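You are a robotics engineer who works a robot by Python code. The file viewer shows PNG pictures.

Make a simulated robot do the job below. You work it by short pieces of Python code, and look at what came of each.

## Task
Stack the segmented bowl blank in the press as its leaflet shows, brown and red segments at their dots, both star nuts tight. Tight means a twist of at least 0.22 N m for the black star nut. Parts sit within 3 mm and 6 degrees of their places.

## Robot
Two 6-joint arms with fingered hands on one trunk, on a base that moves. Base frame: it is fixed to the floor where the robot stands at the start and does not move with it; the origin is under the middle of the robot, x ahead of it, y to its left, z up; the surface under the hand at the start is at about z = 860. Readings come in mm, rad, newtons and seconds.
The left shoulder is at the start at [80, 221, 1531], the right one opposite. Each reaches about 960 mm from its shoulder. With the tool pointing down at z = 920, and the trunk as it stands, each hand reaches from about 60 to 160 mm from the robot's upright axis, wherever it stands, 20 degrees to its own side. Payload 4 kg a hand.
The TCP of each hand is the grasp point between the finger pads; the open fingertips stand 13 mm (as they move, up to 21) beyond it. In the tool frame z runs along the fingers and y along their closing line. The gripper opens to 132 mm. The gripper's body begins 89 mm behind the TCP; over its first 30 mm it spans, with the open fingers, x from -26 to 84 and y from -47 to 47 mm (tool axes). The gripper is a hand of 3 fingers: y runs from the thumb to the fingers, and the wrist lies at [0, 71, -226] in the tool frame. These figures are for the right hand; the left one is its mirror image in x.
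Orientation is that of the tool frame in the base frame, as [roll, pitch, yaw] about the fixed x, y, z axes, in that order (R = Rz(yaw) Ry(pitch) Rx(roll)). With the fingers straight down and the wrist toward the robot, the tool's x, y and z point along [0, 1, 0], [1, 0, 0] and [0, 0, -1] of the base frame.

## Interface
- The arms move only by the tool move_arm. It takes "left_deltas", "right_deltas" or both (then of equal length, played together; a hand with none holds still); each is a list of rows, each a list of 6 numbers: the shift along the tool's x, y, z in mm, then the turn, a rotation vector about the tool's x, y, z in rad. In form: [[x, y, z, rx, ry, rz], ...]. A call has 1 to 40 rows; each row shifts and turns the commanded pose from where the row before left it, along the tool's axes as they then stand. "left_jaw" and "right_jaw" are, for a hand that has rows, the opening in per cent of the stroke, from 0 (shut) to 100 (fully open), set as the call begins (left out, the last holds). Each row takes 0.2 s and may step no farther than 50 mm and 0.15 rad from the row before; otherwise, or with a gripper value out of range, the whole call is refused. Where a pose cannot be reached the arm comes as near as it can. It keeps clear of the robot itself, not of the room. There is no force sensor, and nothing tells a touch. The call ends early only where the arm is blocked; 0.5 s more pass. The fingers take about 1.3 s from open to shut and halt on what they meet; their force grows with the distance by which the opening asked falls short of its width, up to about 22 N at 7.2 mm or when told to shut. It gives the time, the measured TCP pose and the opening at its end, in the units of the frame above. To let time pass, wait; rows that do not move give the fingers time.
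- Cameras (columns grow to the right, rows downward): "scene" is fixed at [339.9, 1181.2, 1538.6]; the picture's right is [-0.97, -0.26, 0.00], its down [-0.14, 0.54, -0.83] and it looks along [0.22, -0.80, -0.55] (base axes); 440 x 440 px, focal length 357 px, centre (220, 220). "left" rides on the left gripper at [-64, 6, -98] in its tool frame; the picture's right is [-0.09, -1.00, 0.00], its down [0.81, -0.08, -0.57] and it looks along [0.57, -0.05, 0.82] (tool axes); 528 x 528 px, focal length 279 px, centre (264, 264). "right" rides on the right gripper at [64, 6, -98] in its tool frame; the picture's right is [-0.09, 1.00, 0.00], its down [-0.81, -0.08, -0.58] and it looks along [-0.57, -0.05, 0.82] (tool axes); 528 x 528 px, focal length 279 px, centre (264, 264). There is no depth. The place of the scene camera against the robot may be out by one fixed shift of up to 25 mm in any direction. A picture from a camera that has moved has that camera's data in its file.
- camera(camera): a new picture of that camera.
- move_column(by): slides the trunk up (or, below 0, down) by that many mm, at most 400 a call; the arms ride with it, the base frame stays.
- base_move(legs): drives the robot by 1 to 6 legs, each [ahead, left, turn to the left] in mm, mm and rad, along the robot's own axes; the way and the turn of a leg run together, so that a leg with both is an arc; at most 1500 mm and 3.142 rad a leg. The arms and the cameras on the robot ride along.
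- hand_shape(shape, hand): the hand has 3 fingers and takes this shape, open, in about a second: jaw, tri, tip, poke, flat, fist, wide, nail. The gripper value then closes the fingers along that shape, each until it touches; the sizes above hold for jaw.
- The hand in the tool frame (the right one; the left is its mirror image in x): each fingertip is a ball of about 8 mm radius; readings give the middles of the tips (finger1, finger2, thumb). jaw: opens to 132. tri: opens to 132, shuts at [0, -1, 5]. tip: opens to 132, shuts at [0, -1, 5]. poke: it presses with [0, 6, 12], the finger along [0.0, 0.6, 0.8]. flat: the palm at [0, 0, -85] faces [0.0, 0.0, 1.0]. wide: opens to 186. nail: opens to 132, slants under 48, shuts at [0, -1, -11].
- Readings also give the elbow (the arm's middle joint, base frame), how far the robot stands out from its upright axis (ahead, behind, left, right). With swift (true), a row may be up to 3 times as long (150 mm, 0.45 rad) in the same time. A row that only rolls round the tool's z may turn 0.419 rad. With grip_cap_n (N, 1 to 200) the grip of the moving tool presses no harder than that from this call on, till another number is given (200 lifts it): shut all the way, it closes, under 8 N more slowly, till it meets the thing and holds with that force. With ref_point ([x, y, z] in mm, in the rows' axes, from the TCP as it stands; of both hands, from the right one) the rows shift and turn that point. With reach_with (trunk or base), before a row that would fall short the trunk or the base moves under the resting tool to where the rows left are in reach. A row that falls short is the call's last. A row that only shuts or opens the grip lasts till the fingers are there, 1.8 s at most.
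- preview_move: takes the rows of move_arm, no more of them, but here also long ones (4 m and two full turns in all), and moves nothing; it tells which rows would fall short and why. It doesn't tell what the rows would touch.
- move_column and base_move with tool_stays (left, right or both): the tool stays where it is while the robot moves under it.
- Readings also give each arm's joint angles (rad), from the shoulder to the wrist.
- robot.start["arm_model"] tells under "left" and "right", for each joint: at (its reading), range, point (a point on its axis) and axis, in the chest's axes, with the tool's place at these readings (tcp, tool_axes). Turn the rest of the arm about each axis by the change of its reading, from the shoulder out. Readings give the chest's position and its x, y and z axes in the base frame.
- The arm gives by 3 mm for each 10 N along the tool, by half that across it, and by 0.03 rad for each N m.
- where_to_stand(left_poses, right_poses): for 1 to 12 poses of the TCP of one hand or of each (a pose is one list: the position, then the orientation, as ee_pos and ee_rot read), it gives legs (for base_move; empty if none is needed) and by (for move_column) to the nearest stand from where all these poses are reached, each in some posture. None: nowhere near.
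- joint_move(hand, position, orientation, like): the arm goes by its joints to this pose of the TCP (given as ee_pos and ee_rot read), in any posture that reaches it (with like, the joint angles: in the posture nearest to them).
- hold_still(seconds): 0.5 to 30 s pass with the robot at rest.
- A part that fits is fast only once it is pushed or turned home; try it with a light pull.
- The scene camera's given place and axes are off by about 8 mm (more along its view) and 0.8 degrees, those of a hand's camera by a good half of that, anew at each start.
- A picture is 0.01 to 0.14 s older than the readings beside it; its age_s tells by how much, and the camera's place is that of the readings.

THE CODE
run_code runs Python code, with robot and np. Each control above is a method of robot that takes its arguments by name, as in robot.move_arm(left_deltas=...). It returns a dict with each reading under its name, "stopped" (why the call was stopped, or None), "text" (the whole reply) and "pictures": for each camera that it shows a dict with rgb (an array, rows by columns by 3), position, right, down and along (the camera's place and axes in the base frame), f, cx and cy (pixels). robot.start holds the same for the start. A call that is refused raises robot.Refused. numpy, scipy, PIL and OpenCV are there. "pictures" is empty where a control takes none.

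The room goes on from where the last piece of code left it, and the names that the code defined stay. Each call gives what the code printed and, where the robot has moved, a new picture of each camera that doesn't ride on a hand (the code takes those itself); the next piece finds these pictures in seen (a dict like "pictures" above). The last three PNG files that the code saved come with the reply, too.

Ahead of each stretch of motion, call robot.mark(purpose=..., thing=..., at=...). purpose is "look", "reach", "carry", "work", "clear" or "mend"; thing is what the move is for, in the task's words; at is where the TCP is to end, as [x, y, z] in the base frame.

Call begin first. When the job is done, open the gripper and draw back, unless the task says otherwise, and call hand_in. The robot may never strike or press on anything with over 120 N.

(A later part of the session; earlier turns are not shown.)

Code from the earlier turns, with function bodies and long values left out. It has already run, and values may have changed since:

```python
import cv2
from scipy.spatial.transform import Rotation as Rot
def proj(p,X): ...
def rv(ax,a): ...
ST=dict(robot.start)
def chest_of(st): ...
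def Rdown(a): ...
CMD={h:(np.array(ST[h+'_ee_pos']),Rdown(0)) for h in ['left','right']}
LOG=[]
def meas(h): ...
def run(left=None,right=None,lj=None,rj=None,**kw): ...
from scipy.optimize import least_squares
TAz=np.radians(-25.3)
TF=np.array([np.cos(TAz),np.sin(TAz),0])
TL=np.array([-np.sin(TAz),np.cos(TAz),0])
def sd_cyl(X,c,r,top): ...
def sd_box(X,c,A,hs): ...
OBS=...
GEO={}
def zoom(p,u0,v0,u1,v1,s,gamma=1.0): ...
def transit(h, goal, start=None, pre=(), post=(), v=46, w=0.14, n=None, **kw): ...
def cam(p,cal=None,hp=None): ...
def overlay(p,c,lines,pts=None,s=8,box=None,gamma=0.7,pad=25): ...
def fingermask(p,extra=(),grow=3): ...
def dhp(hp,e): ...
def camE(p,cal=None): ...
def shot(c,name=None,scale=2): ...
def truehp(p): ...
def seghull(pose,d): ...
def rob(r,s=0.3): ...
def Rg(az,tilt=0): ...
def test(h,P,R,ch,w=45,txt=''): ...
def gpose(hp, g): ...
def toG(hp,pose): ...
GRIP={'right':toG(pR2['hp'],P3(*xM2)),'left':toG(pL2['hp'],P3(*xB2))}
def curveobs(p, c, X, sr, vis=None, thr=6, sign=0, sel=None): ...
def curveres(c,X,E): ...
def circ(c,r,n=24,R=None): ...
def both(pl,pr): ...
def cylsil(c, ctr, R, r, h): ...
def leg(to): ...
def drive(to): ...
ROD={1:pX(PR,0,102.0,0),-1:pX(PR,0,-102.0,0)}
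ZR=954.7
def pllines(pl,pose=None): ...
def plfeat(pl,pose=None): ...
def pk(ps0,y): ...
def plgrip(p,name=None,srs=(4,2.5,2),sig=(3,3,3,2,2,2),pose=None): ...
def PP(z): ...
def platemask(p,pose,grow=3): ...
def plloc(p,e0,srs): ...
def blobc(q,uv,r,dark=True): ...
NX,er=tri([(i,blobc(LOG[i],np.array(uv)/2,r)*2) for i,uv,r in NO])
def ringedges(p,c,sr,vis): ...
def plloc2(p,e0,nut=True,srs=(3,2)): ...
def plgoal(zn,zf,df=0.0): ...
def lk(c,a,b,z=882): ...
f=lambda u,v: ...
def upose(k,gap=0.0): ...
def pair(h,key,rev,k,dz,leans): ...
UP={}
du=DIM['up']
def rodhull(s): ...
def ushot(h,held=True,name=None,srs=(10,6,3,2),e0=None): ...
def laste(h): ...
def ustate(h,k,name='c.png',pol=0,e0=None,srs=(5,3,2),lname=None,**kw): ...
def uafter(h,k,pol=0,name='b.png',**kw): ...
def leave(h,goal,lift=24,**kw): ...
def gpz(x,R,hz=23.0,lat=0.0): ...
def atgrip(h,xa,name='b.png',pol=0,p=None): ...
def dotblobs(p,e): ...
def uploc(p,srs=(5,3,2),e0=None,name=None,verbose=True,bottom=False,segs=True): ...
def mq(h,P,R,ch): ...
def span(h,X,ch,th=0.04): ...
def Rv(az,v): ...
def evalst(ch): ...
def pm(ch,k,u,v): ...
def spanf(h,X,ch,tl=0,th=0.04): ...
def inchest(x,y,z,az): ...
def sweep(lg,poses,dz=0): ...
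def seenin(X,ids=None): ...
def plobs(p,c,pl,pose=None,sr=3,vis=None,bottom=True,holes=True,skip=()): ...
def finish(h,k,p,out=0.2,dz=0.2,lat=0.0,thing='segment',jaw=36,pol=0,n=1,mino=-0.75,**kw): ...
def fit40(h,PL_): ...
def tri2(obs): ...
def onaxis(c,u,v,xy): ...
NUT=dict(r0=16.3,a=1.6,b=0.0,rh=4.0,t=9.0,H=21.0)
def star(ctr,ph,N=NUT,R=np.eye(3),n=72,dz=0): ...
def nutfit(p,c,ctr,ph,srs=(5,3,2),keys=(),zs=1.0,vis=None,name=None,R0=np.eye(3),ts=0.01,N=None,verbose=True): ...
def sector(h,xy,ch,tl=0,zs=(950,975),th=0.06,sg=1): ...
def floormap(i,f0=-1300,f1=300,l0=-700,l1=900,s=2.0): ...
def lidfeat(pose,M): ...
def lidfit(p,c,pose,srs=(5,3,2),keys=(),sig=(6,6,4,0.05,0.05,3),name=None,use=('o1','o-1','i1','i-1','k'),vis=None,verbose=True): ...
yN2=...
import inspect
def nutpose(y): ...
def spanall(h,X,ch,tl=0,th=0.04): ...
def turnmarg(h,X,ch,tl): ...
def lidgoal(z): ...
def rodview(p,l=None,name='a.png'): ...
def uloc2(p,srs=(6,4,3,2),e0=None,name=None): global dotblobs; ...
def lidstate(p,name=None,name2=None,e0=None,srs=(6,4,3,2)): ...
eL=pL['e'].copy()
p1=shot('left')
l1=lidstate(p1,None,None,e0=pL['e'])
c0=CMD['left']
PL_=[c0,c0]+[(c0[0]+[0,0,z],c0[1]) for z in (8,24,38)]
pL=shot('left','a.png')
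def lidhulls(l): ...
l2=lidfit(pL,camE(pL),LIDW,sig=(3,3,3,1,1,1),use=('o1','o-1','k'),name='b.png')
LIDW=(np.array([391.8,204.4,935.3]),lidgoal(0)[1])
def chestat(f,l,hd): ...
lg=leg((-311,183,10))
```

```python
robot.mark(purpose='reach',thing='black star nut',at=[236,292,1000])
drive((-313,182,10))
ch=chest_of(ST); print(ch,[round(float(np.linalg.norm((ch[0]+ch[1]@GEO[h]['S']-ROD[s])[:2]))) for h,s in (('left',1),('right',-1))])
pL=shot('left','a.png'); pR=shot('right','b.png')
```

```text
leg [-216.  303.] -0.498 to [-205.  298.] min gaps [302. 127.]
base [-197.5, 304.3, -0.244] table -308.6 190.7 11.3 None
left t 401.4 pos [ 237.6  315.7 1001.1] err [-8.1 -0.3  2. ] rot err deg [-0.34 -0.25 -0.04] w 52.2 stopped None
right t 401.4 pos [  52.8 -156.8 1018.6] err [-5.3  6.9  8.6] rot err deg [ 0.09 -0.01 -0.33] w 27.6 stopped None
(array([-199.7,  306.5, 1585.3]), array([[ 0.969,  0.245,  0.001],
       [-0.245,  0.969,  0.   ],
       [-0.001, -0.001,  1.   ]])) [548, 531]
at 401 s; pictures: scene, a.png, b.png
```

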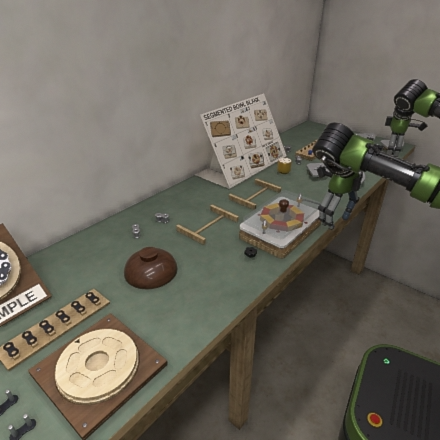

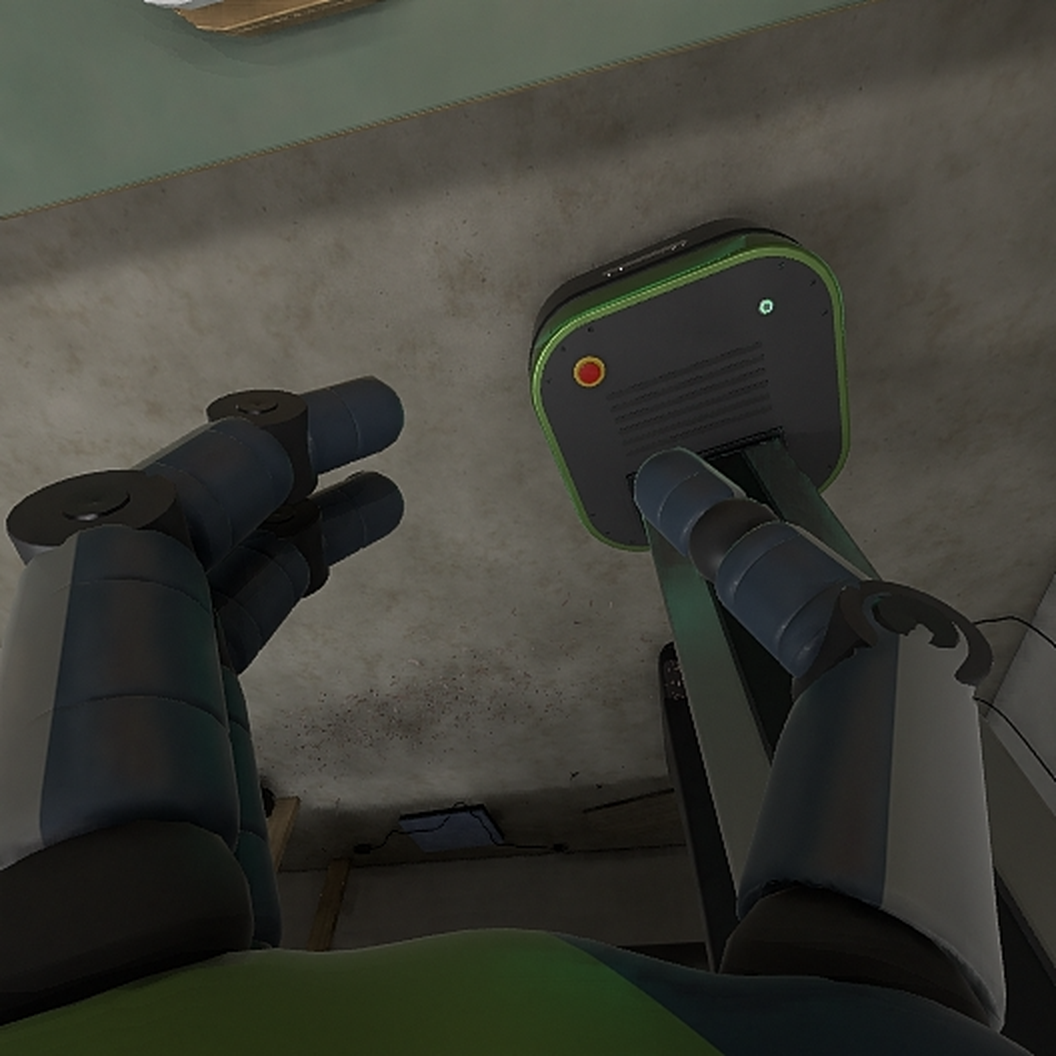

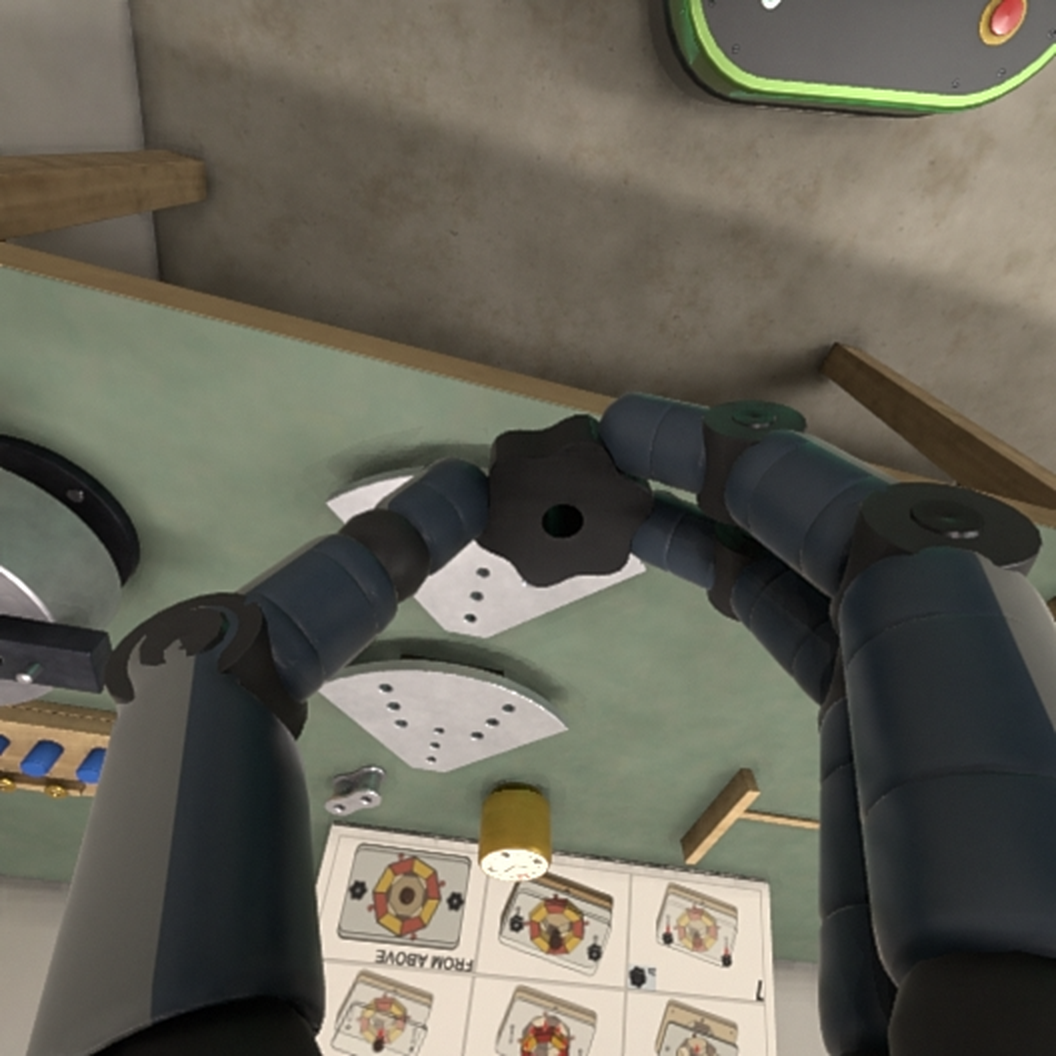

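```python
def nutheld(p,h='right',name=None,srs=(4,3,2,2),keys=(),N=None,vis=None,zs=3.0):
    hp=truehp(p); n0=gpose(hp,GRIP[h]); c=camE(p)
    y=nutfit(p,c,n0[0],0.0,srs=srs,zs=zs,ts=20,R0=n0[1],name=name,keys=keys,N=N,vis=vis)
    pose=(y[:3],Rot.from_rotvec(np.radians([y[4],y[5],0])).as_matrix()@n0[1]@rv([0,0,1],np.radians(y[3]))); g=toG(hp,pose)
    print('nut in tool',g[0].round(2),'axis',g[1][:,2].round(3),'tilt x,y deg',np.degrees(g[1][:2,2]).round(1),'phase',np.degrees(np.arctan2(g[1][1,0],g[1][0,0])).round(1))
    return pose,g,y
for i in (LOG[-1]['id'],):
    pose,g,y=nutheld(LOG[i],name='a.png'); 
zoom(pR,225,190,345,310,9,0.5).save('b.png')
print(ST['right_fingertips'])
for q_ in LOG[200:]:
    if q_['cam']=='right': print(q_['id'],q_['st']['t'],q_['st']['right_gripper_width'],q_['st']['right_fingertips']); nutheld(q_)
```

```text
nut [  57.48 -155.64 1021.42    1.32    1.15   -1.82] [(40, 0.35), (13, 0.68), (24, 0.13)]
nut in tool [-3.33  1.59 -1.94] axis [-0.034  0.016 -0.999] tilt x,y deg [-2.   0.9] phase 141.1
[[11.7, 18.8, 4.1], [-12.0, 22.2, 4.1], [-0.3, -20.0, 2.3]]
201 387.9 28.4 [[11.7, 20.3, 4.5], [-11.6, 24.2, 5.4], [0.0, -18.8, 3.8]]
nut [ 326.09 -756.15  883.32   -0.05   -0.07    0.33] [(39, 0.26), (18, 1.23), (24, 0.23)]
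nut in tool [-2.6   2.74 -2.41] axis [-0.07   0.039 -0.997] tilt x,y deg [-4.   2.3] phase 142.5
204 389.3 28.4 [[11.7, 20.3, 4.5], [-11.6, 24.2, 5.4], [0.0, -18.8, 3.8]]
nut [ 325.8  -758.65  955.02    0.39   -0.08    0.31] [(39, 0.27), (17, 1.27), (24, 0.26)]
nut in tool [-2.88  2.71 -2.29] axis [-0.07   0.039 -0.997] tilt x,y deg [-4.   2.3] phase 142.0
206 393.0 28.4 [[11.7, 20.3, 4.5], [-11.6, 24.2, 5.4], [0.0, -18.8, 3.8]]
nut [ 445.61 -300.02 1020.42    1.1     0.43    0.81] [(39, 0.25), (17, 0.54), (24, 0.12)]
nut in tool [-3.58  2.4  -1.95] axis [-0.074  0.026 -0.997] tilt x,y deg [-4.3  1.5] phase 141.3
213 401.4 27.6 [[11.7, 18.8, 4.1], [-12.0, 22.2, 4.1], [-0.3, -20.0, 2.3]]
nut [  57.48 -155.64 1021.42    1.32    1.15   -1.82] [(40, 0.35), (13, 0.68), (24, 0.13)]
nut in tool [-3.33  1.59 -1.94] axis [-0.034  0.016 -0.999] tilt x,y deg [-2.   0.9] phase 141.1
at 401 s; pictures: a.png, b.png
```

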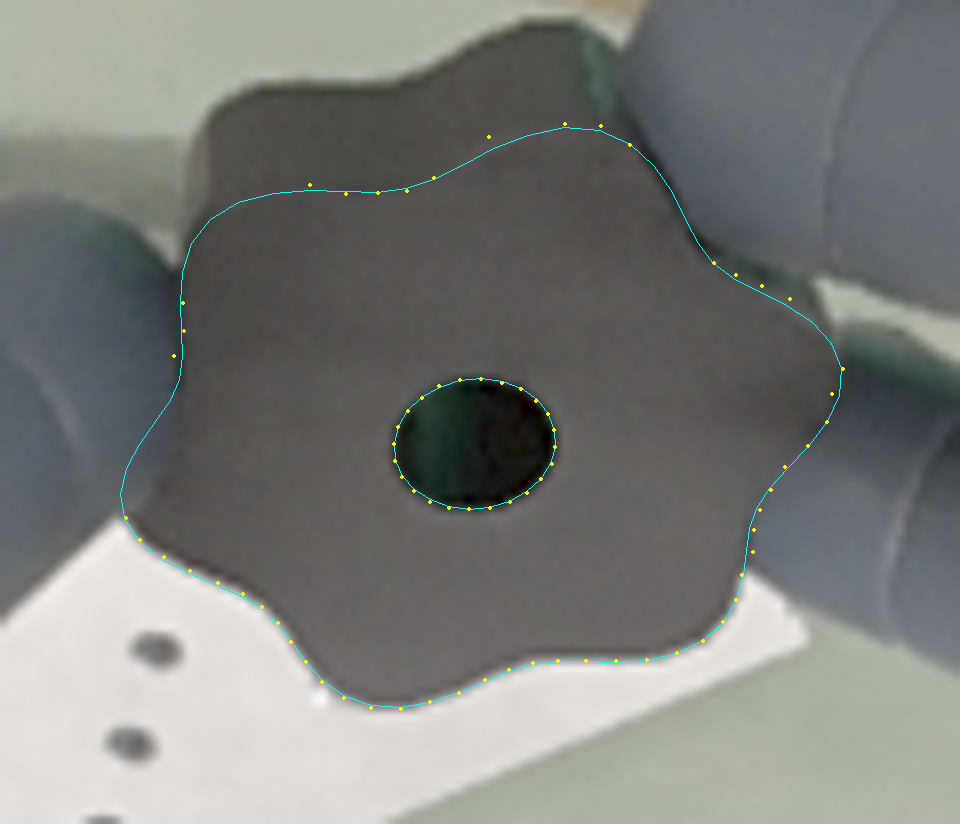

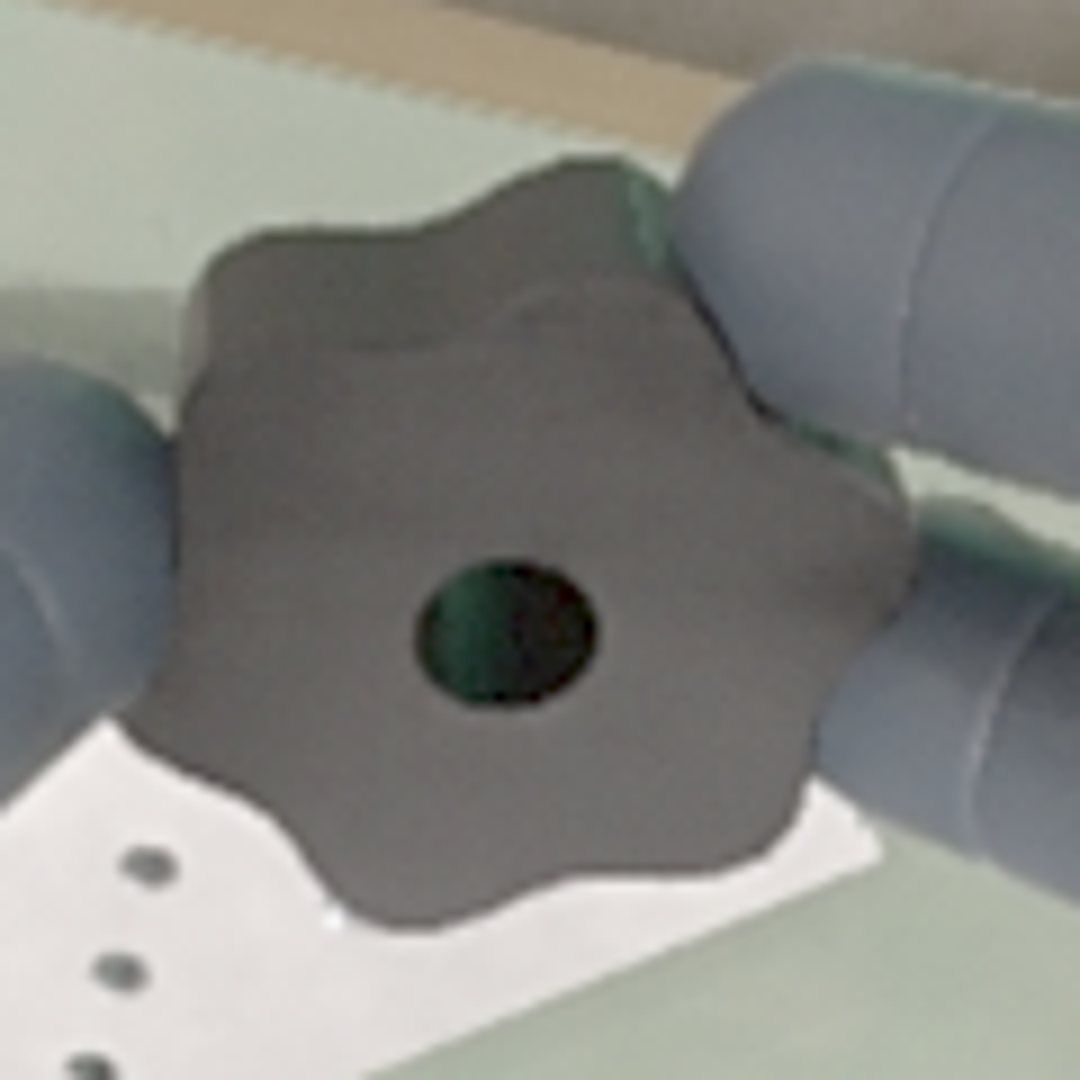

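```python
GRIP['right']=g
for i in (205,207):
    q_=LOG[i]; c=camE(q_); 
    for ph in (0,15,30,45):
        y=nutfit(q_,c,np.array(NX,float),ph,srs=(5,3,2),zs=0.5,name='a.png' if (i,ph)==(205,30) else None)
print(NX,yN2)
ch=chest_of(ST)
for az in (120,135,145,155,165):
    for tl in (0,-5):
        test('left',np.r_[NX[:2],880],Rg(az,tl),ch,w=52,txt='N1 %d %d'%(az,tl))
for az in (135,145,155,165): test('left',np.r_[ROD[1][:2],985],Rg(az,-5),ch,w=30,txt='rod1 %d'%az)
for az in (150,160,170,178): test('right',np.r_[ROD[-1][:2],985],Rg(az,-1),ch,w=30,txt='rod2 %d'%az)
```

```text
nut [461.18 359.18 881.41  -7.77   0.    -0.  ] [(2, 0.22), (4, 1.26), (21, 0.31)]
nut [461.21 359.37 881.34  24.49  -0.    -0.  ] [(9, 0.69), (21, 0.22), (21, 0.36)]
nut [461.15 359.38 881.32  24.39  -0.    -0.  ] [(9, 0.63), (21, 0.23), (22, 0.58)]
nut [461.25 359.22 881.45  36.75   0.    -0.  ] [(6, 1.47), (10, 1.12), (21, 0.35)]
nut [461.11 359.14 881.4   -0.75   0.    -0.  ] [(4, 1.37), (24, 0.22)]
nut [461.11 359.33 881.29  24.23  -0.     0.  ] [(4, 0.67), (22, 0.24), (24, 0.24)]
nut [461.11 359.32 881.29  24.29  -0.     0.  ] [(4, 0.67), (22, 0.23), (24, 0.24)]
nut [461.13 359.1  881.43  35.57   0.     0.  ] [(2, 0.54), (9, 1.02), (24, 0.22)]
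[461.1 359.  881.3] [ 325.79  -758.415  881.812   38.371    0.      -0.   ]
N1 120 0 left margin 0.34 q [ 0.08  0.46  0.    0.73  0.72 -0.85  1.86] self 264.0 {'rod1': 25, 'press': 8, 'plate': 7, 'lid': 1}
N1 120 -5 left margin 0.24 q [ 0.05  0.51  0.    0.67  0.61 -0.85  1.95] self 277.0 {'rod1': 20, 'press': 7, 'plate': 2, 'lid': 3}
N1 135 0 left margin 0.49 q [ 0.06  0.4   0.    0.82  0.58 -0.71  2.2 ] self 245.0 {'rod1': 25, 'press': 19, 'plate': 17, 'lid': 14}
N1 135 -5 left margin 0.35 q [ 0.03  0.47  0.    0.74  0.48 -0.74  2.29] self 263.0 {'rod1': 22, 'press': 18, 'plate': 14, 'lid': 14}
N1 145 0 left margin 0.53 q [ 0.03  0.38  0.    0.86  0.43 -0.63  2.47] self 236.0 {'rod1': 25, 'lid': 23}
N1 145 -5 left margin 0.4 q [ 0.02  0.45  0.    0.77  0.35 -0.67  2.55] self 257.0 {'rod1': 23, 'plate': 24, 'lid': 24}
N1 155 0 left margin 0.21 q [ 0.01  0.37  0.    0.88  0.23 -0.58  2.79] self 231.0 {'rod1': 25, 'press': 24, 'plate': 24, 'lid': 23}
N1 155 -5 left margin 0.16 q [ 0.    0.44  0.    0.79  0.18 -0.63  2.84] self 252.0 {'rod1': 25, 'press': 25, 'plate': 23, 'lid': 22}
N1 165 0 left margin -0.13 q [-0.02  0.36  0.    0.89 -0.   -0.56 -3.14] self 228.0 {'rod1': 25, 'press': 16, 'plate': 16, 'lid': 14}
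N1 165 -5 left margin -0.14 q [-0.02  0.43  0.    0.79 -0.   -0.62 -3.14] self 250.0 {'press': 17, 'plate': 15, 'lid': 14}
rod1 135 left margin 0.37 q [-0.1   0.33 -0.    1.27  0.28 -1.06  2.63] self 213.0 {'rod1': 21}
rod1 145 left margin 0.15 q [-0.12  0.32 -0.    1.28  0.16 -1.02  2.85] self 209.0 {'rod1': 21}
rod1 155 left margin -0.07 q [-0.13  0.32 -0.    1.29  0.04 -1.    3.08] self 207.0 {'rod1': 21}
rod1 165 left margin 0.02 q [-0.15  0.32 -0.    1.29 -0.09 -1.   -2.98] self 206.0 {'rod1': 21}
rod2 150 right margin 0.63 q [-0.4   0.26  0.    1.36 -0.45 -1.1  -2.37] self 171.0 {'rod2': 22}
rod2 160 right margin 0.43 q [-0.38  0.24  0.    1.38 -0.34 -1.03 -2.58] self 168.0 {'rod2': 23}
rod2 170 right margin 0.2 q [-0.35  0.23  0.    1.4  -0.21 -0.98 -2.8 ] self 165.0 {'rod2': 23}
rod2 178 right margin 0.01 q [-0.33  0.23  0.    1.4  -0.09 -0.96 -2.99] self 165.0 {'rod2': 23}
at 401 s; pictures: a.png
```

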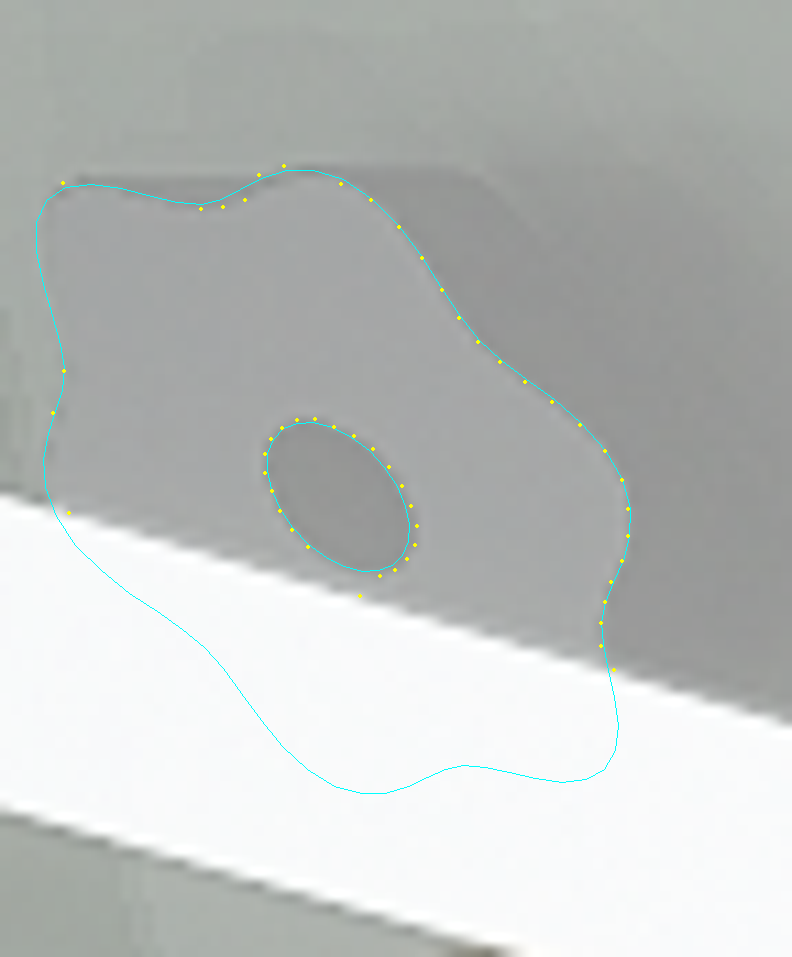

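```python
def levelR(g,az):
    R=Rdown(az); a=R@g[1][:,2]; ax=np.cross(a,[0,0,1.]); return Rot.from_rotvec(ax/max(1e-9,np.linalg.norm(ax))*np.arcsin(min(1,np.linalg.norm(ax)))).as_matrix()@R
def nuthand(g,xy,ztop,az):
    R=levelR(g,az); return np.r_[xy[:2],ztop]-R@g[0],R
N1P=np.array([461.1,359.3,881.3])
gR=nuthand(GRIP['right'],ROD[-1],ZR+21+14,170); gL=(N1P+[0,0,48],Rg(144.3,-5))
gRc=(gR[0]+[2,-2,-3],gR[1]); gLc=(gL[0]+[3,2,-1],gL[1])
PLr=transit('right',gRc,floor=930,extra=np.array([(0,0,10,20.)]),width=30,gap=12,skip=('rod2',))
PLl=transit('left',gLc,floor=900,width=52,gap=16)
N=max(len(PLr),len(PLl))
PLr=transit('right',gRc,floor=965,extra=np.array([(0,0,0,20.)]),width=30,gap=3,skip=('rod2',),n=N)
PLl=transit('left',gLc,floor=900,width=52,gap=16,n=N)
print([np.round(p_) for p_,_ in PLl]); print([np.round(p_) for p_,_ in PLr]); both(PLl,PLr)
```

```text
right clear {'lid': 19, 'floor': 25} margin 0.17 self 32.0 tilt 3.0 zmax 1010.0 len 401.0 400.0
left clear {'rod1': 16, 'lid': 17, 'floor': 13} margin 0.08 self 116.0 tilt 5.0 zmax 999.0 len 241.0 234.0
right clear {'lid': 29, 'floor': 0} margin 0.17 self 32.0 tilt 2.0 zmax 1010.0 len 401.0 400.0
left clear {'rod1': 16, 'lid': 17, 'floor': 13} margin 0.08 self 116.0 tilt 5.0 zmax 999.0 len 241.0 234.0
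[array([254., 318., 996.]), array([272., 323., 991.]), array([289., 327., 986.]), array([307., 333., 982.]), array([325., 338., 978.]), array([343., 345., 974.]), array([361., 351., 971.]), array([380., 358., 968.]), array([399., 364., 965.]), array([418., 367., 959.]), array([436., 366., 948.]), array([455., 363., 935.]), array([464., 361., 928.])]
[array([  70., -154., 1009.]), array([  95., -134., 1007.]), array([ 120., -114., 1006.]), array([ 144.,  -93., 1004.]), array([ 169.,  -71., 1002.]), array([ 194.,  -50., 1001.]), array([ 218.,  -27., 1000.]), array([243.,  -4., 999.]), array([268.,  20., 998.]), array([292.,  44., 996.]), array([317.,  69., 994.]), array([341.,  94., 989.]), array([352., 106., 985.])]
rows 13 arm gap 186.0 every row is in reach
at 401 s; pictures: scene
```

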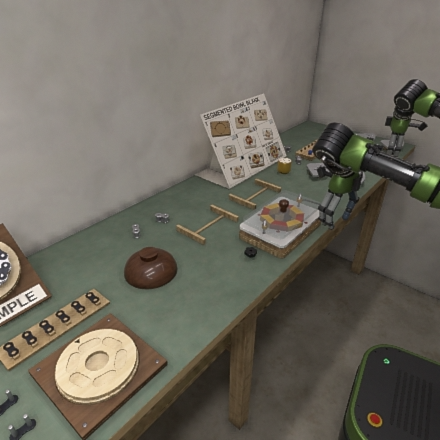

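```python
robot.mark(purpose='carry',thing='black star nut',at=[float(v) for v in gR[0]])
run(left=PLl,right=PLr)
pL=shot('left','a.png'); pR=shot('right','b.png'); print(ST['right_fingertips'],ST['chest position'])
```

```text
left t 405.4 pos [457.3 357.6 930. ] err [-6.8 -3.7  1.7] rot err deg [-0.3  -0.32 -0.18] w 52.2 stopped None
right t 405.4 pos [347.9 109.7 991.5] err [-4.3  3.2  6.9] rot err deg [-0.01 -0.01 -0.54] w 27.5 stopped None
[[11.7, 18.8, 4.1], [-12.0, 22.2, 4.1], [-0.3, -20.0, 2.3]] [-196.7, 306.0, 1584.6]
at 405 s; pictures: scene, a.png, b.png
```

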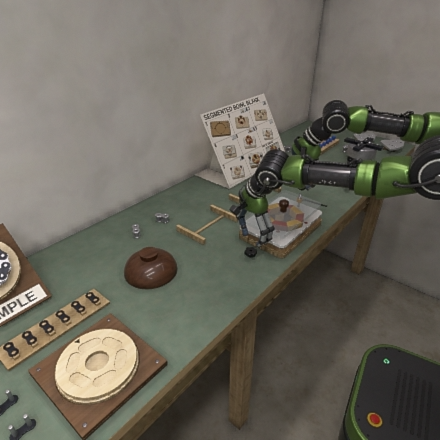

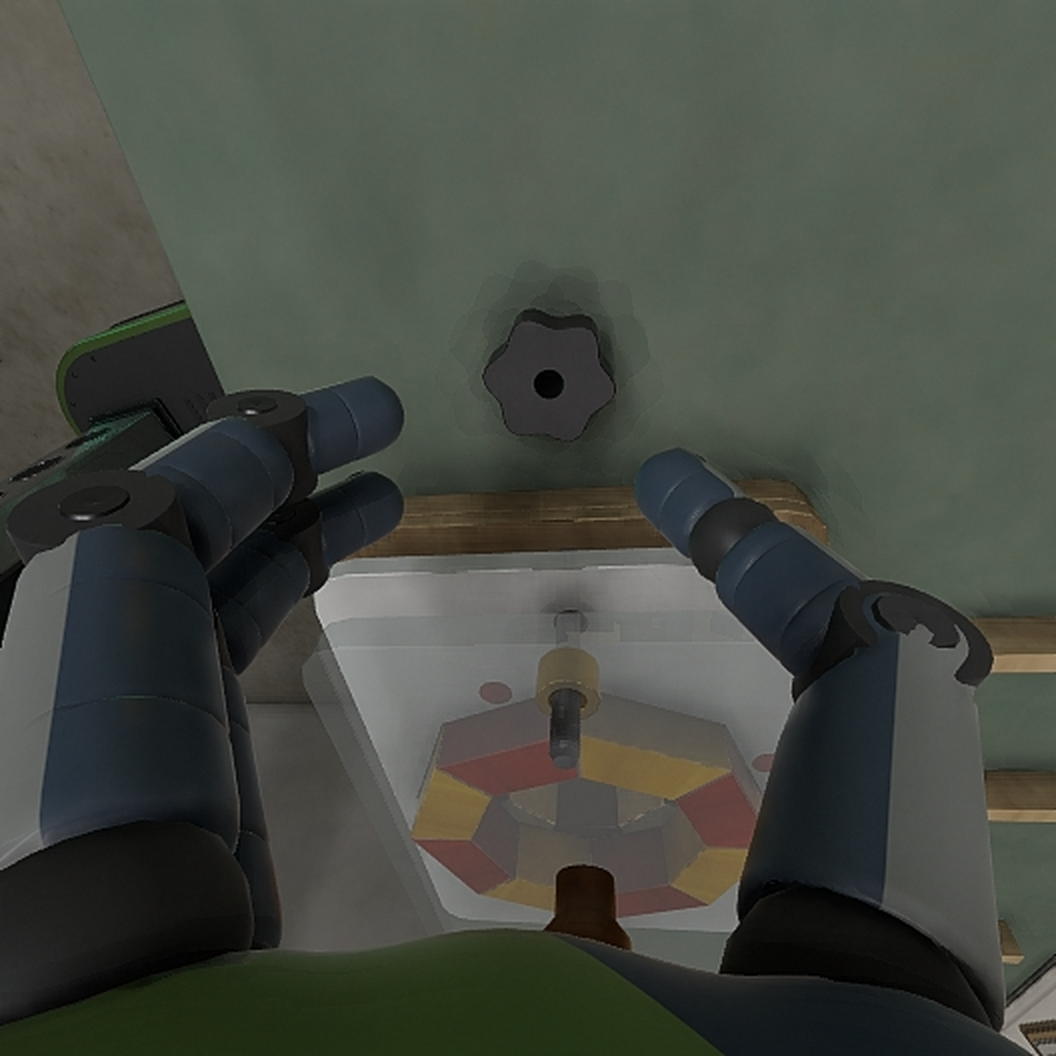

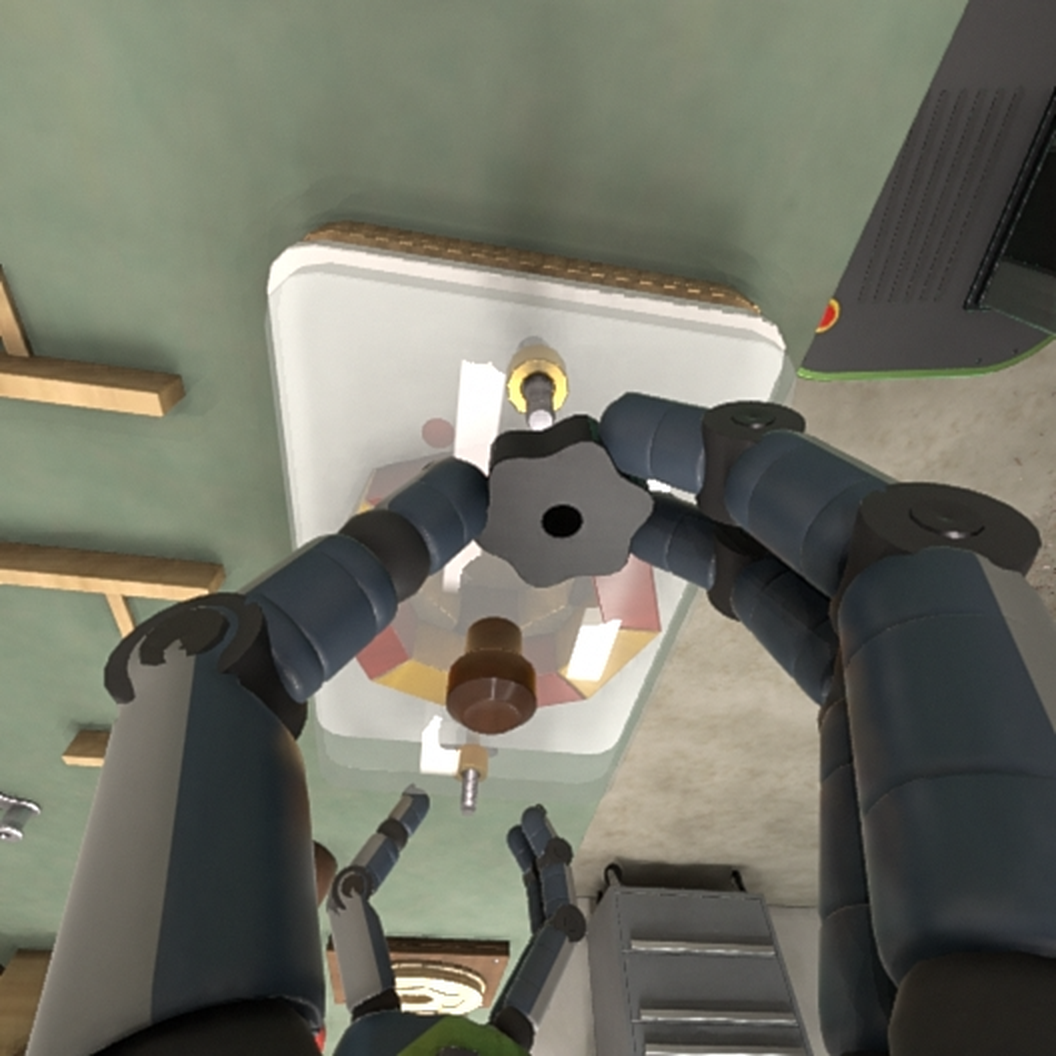

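```python
def nutfit2(p,c,pose,srs=(4,3,2,2),vis=None,name=None,N=None,keys=(),sig=(5,5,3,20,20,40),verbose=True):
    N=dict(N or NUT); y=np.r_[np.zeros(6),[N[k] for k in keys]]
    def ps(y): return pose[0]+y[:3],Rot.from_rotvec(np.radians([y[3],y[4],0])).as_matrix()@pose[1]@rv([0,0,1],np.radians(y[5]))
    def geo(y):
        M={**N,**dict(zip(keys,y[6:]))}; P,R=ps(y)
        return star(P,0,M,R),circ(P,M['rh'],24,R),star(P,0,M,R,dz=-M['t'])
    for sr in srs:
        T_,H_,B_=geo(y); t=np.roll(T_,-1,0)-np.roll(T_,1,0); nn=np.c_[t[:,1],-t[:,0],0*t[:,0]]; nn/=np.linalg.norm(nn,axis=1)[:,None]; v=c['position']-T_; v/=np.linalg.norm(v,axis=1)[:,None]; fc=(nn*v).sum(1)
        Et=curveobs(p,c,T_,sr,vis,3,0,sel=fc<-0.02); Ei=curveobs(p,c,T_,min(sr,2),vis,3,-1,sel=fc>0.2); Eh=curveobs(p,c,H_,min(sr,4),vis,4,1); Eb=curveobs(p,c,B_,min(sr,3),vis,3,1,sel=fc>0.25)
        def res(y):
            T_,H_,B_=geo(y); r=[rob(curveres(c,X_,E),0.4)*w for X_,E,w in ((T_,Et,0.6),(T_,Ei,0.5),(H_,Eh,0.8),(B_,Eb,0.5)) if len(E)]
            return np.concatenate(r+[y[:6]/np.array(sig)])
        y=least_squares(res,y).x
    T_,H_,B_=geo(y)
    if verbose: print('nut',y.round(2),[(len(E),round(float(np.sqrt((curveres(c,X_,E)**2).mean())),2)) for X_,E in ((T_,Et),(T_,Ei),(H_,Eh),(B_,Eb)) if len(E)])
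    if name: overlay(p,c,[np.vstack([X_,X_[:1]]) for X_ in (T_,H_,B_)],np.vstack([E[:,1:3] for E in (Et,Ei,Eh,Eb)]),s=0,pad=15,gamma=0.55).save(name)
    return ps(y)
def nuthull(n): return np.vstack([circ(n[0]-n[1][:,2]*z,19.5,14,n[1]) for z in (0,12)]+[circ(n[0]-n[1][:,2]*21,10,10,n[1])])
def nutloc(p,h,e0=None,name=None,srs=(6,4,3,2),held=True,extra=()):
    ex=lidhulls(LIDW)+list(extra)
    m=fingermask(p,[nuthull(gpose(p['hp'],GRIP[h]))] if held else [])
    e=np.zeros(6) if e0 is None else e0; c=cam(p,None,dhp(p['hp'],e))
    for V in ex:
        uv,zz=proj(c,V)
        if zz.min()>8:
            m2=np.zeros_like(m); cv2.fillConvexPoly(m2,cv2.convexHull(np.clip(uv,-3000,3000).astype(np.int32)),1); m|=cv2.dilate(m2,np.ones((7,7),np.uint8))
    p['mask']=m; uloc2(p,srs,e0,name)
def nutstate(p,h,s,name=None,**kw):
    hp=truehp(p); n=nutfit2(p,camE(p),gpose(hp,GRIP[h]),name=name,**kw); GRIP[h]=toG(hp,n); b=n[0]-21*n[1][:,2]
    print('top',n[0].round(2),'bottom off rod',(b-np.r_[ROD[s][:2],ZR]).round(2),'tilt',np.degrees(n[1][:2,2]).round(1),'phase',np.degrees(np.arctan2(n[1][1,0],n[1][0,0])).round(1),'grip',GRIP[h][0].round(2),np.degrees(GRIP[h][1][:2,2]).round(1),np.degrees(np.arctan2(GRIP[h][1][1,0],GRIP[h][1][0,0])).round(1)); return n
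nutloc(pR,'right',name='a.png',srs=(10,6,4,3,2))
nR=nutstate(pR,'right',-1,'b.png')
nL=nutfit2(pL,camE(pL),(N1P,rv([0,0,1],np.radians(24.3))),srs=(8,5,3,2,2),sig=(8,8,1,0.1,0.1,20),name='c.png'); print(nL)
nutfit2(pL,camE(pL),nL,sig=(8,8,5,20,20,20));
```

```text
locate 215 [-1.05  2.44 -1.47 -0.07  0.02  0.03] dots [] [] {'t0': (-0.0, 27), 't1': (-0.01, 15), 't2': (0.02, 18), 't3': (0.0, 56), 'd3': (0.0, 18)}
nut [ 0.23  0.6  -0.73  1.04 -0.47 -0.06] [(39, 0.22), (20, 0.18), (24, 0.22), (14, 0.27)]
top [346.72 116.68 991.51] bottom off rod [-2.37  5.08 15.82] tilt [-0.4 -1. ] phase 118.3 grip [-3.93  1.46 -1.19] [-0.8  1.2] 141.2
nut [ 2.77  2.59 -0.7   0.02  0.   -0.22] [(37, 0.38), (12, 0.45), (24, 0.23), (9, 0.15)]
(array([463.871, 361.888, 880.602]), array([[ 0.913, -0.408,  0.   ],
       [ 0.408,  0.913, -0.   ],
       [ 0.   ,  0.   ,  1.   ]]))
nut [ 0.1  -0.08  0.09  3.17  2.15 -1.03] [(37, 0.24), (11, 0.21), (24, 0.21), (9, 0.27)]
at 405 s; pictures: a.png, b.png, c.png
```

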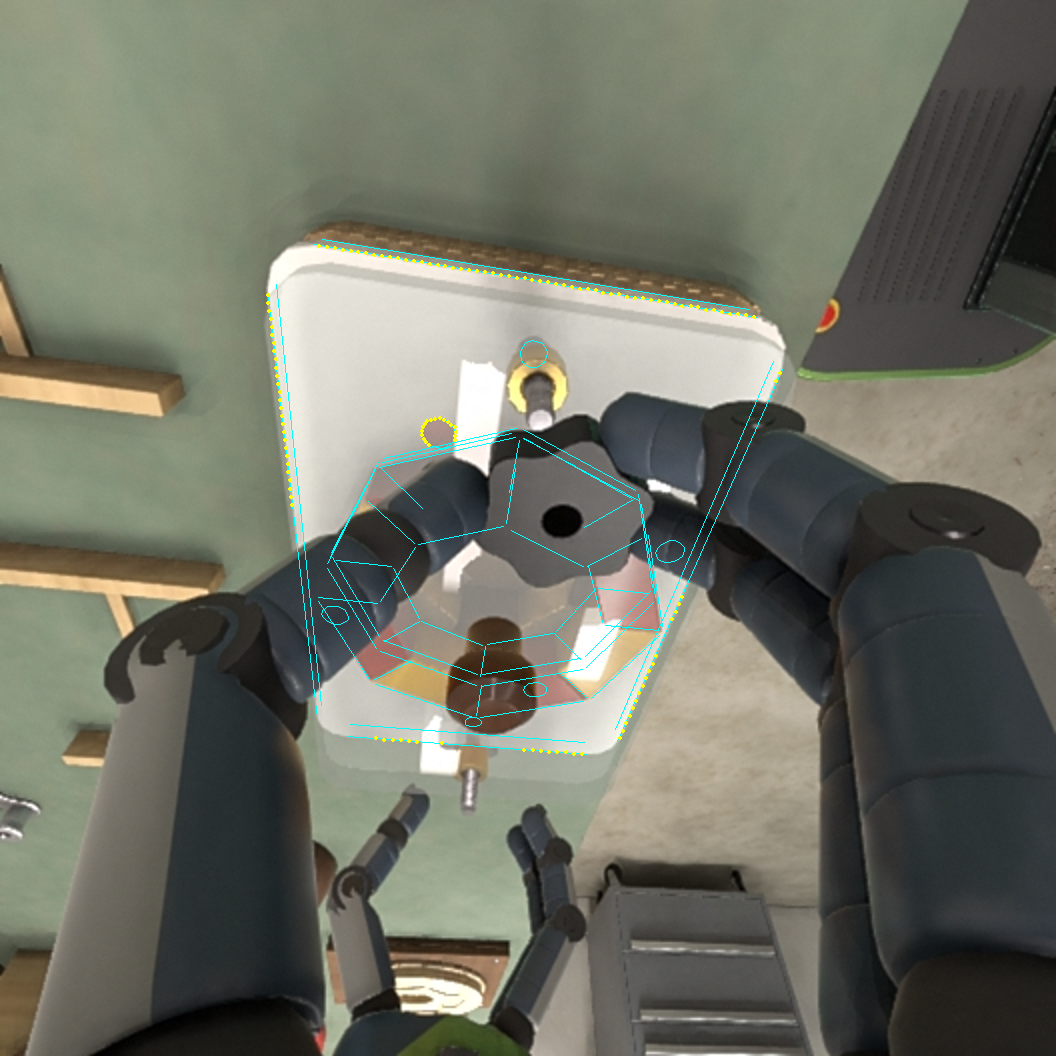

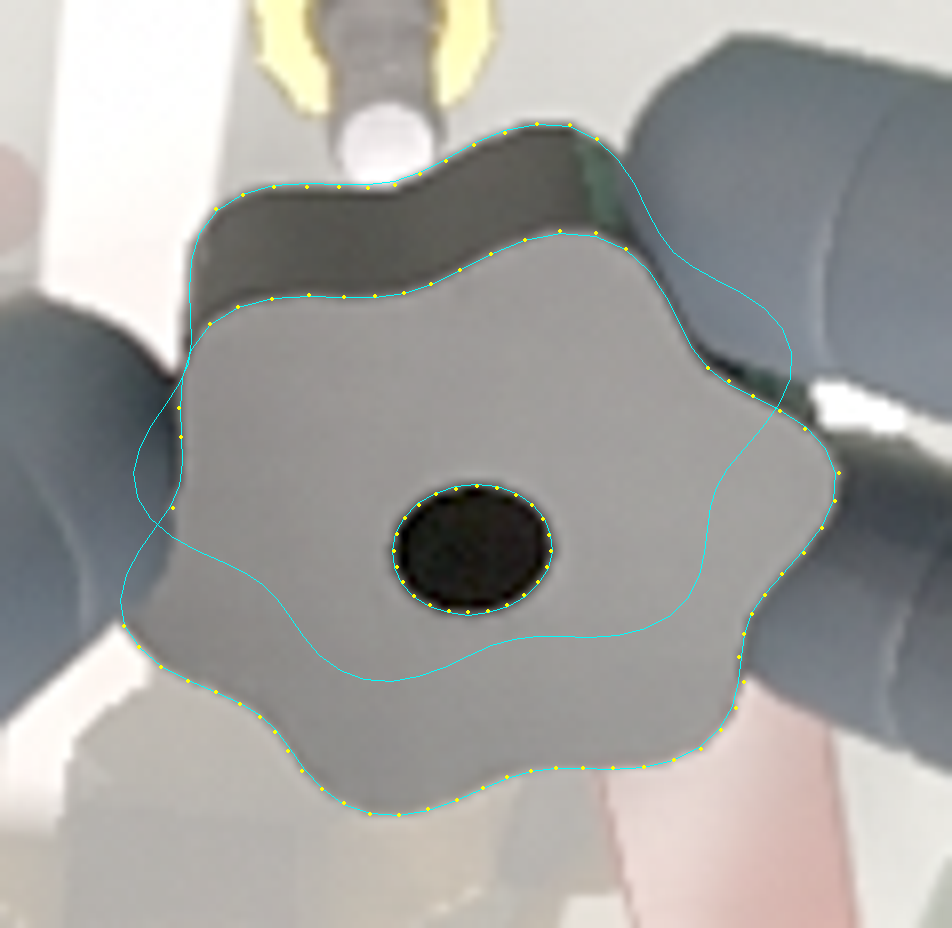

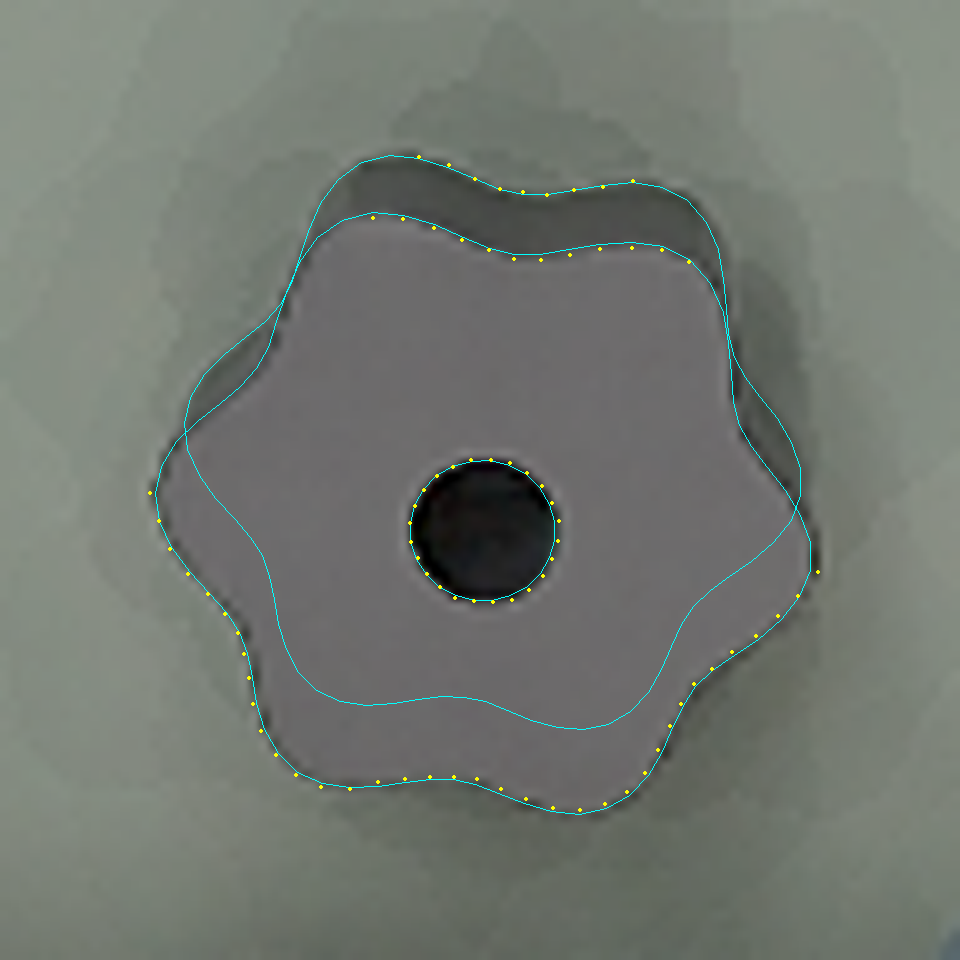

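```python
def rodnut(p,s,n=None,name='a.png',sc=0):
    c=camE(p); ls=[np.array(x) for x in cylsil(c,np.r_[ROD[s][:2],935.3],np.eye(3),4.0,ZR-936.3)]
    for r,z in ((2.95,ZR),(8.2,935.4)):
        C_=circ(np.r_[ROD[s][:2],z],r,24); ls.append(np.vstack([C_,C_[:1]]))
    if n is not None:
        for C_ in (star(n[0],0,NUT,n[1]),circ(n[0],4.1,24,n[1]),circ(n[0]-21*n[1][:,2],4.1,24,n[1])): ls.append(np.vstack([C_,C_[:1]]))
    im=overlay(p,c,ls,None,s=sc,pad=14,gamma=0.8)
    if name: im.save(name)
    return im
rodnut(pR,-1,nR,'a.png')
for q_ in LOG[192:202]:
    if q_['cam']=='right':
        print(q_['id'],q_['st']['t'],q_['st']['right_gripper_width'],q_['hp'][0].round(1))
        if np.linalg.norm(q_['hp'][0][:2]-yN2[:2])<40 and q_['st']['right_gripper_width']>40:
            c=camE(q_); y=nutfit(q_,c,yN2[:3],yN2[3],srs=(6,4,3,2),verbose=False); n=nutfit2(q_,c,nutpose(y),sig=(8,8,5,20,20,20),name='b.png'); print(n[0].round(2),toG(truehp(q_),n)[1][:,2].round(3),toG(truehp(q_),nutpose(y))[1][:,2].round(3))
```

```text
194 383.6 52.9 [ 321.7 -761.2  911.4]
nut [ 0.14  0.06 -0.22 -1.14  0.17 -0.46] [(37, 0.26), (16, 0.77), (24, 0.1), (13, 0.2)]
[ 323.22 -758.43  881.02] [-0.004  0.022 -1.   ] [-0.001  0.002 -1.   ]
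196 384.9 52.9 [ 322.8 -758.3  883.8]
nut [ 0.32  0.04 -0.37 -0.62  0.53 -0.38] [(37, 0.28), (21, 1.11), (24, 0.17), (14, 0.21)]
[ 323.18 -757.69  880.73] [-0.006  0.014 -1.   ] [ 0.004  0.004 -1.   ]
197 385.5 52.9 [ 323.4 -759.1  881.1]
nut [ 0.08  0.03 -0.03 -0.49  0.54 -0.28] [(37, 0.29), (18, 1.2), (24, 0.17), (14, 0.22)]
[ 323.93 -758.55  882.  ] [-0.007  0.012 -1.   ] [ 0.002  0.003 -1.   ]
199 387.9 28.4 [ 323.6 -759.   880.9]
201 387.9 28.4 [ 323.6 -759.   880.9]
at 405 s; pictures: a.png, b.png
```

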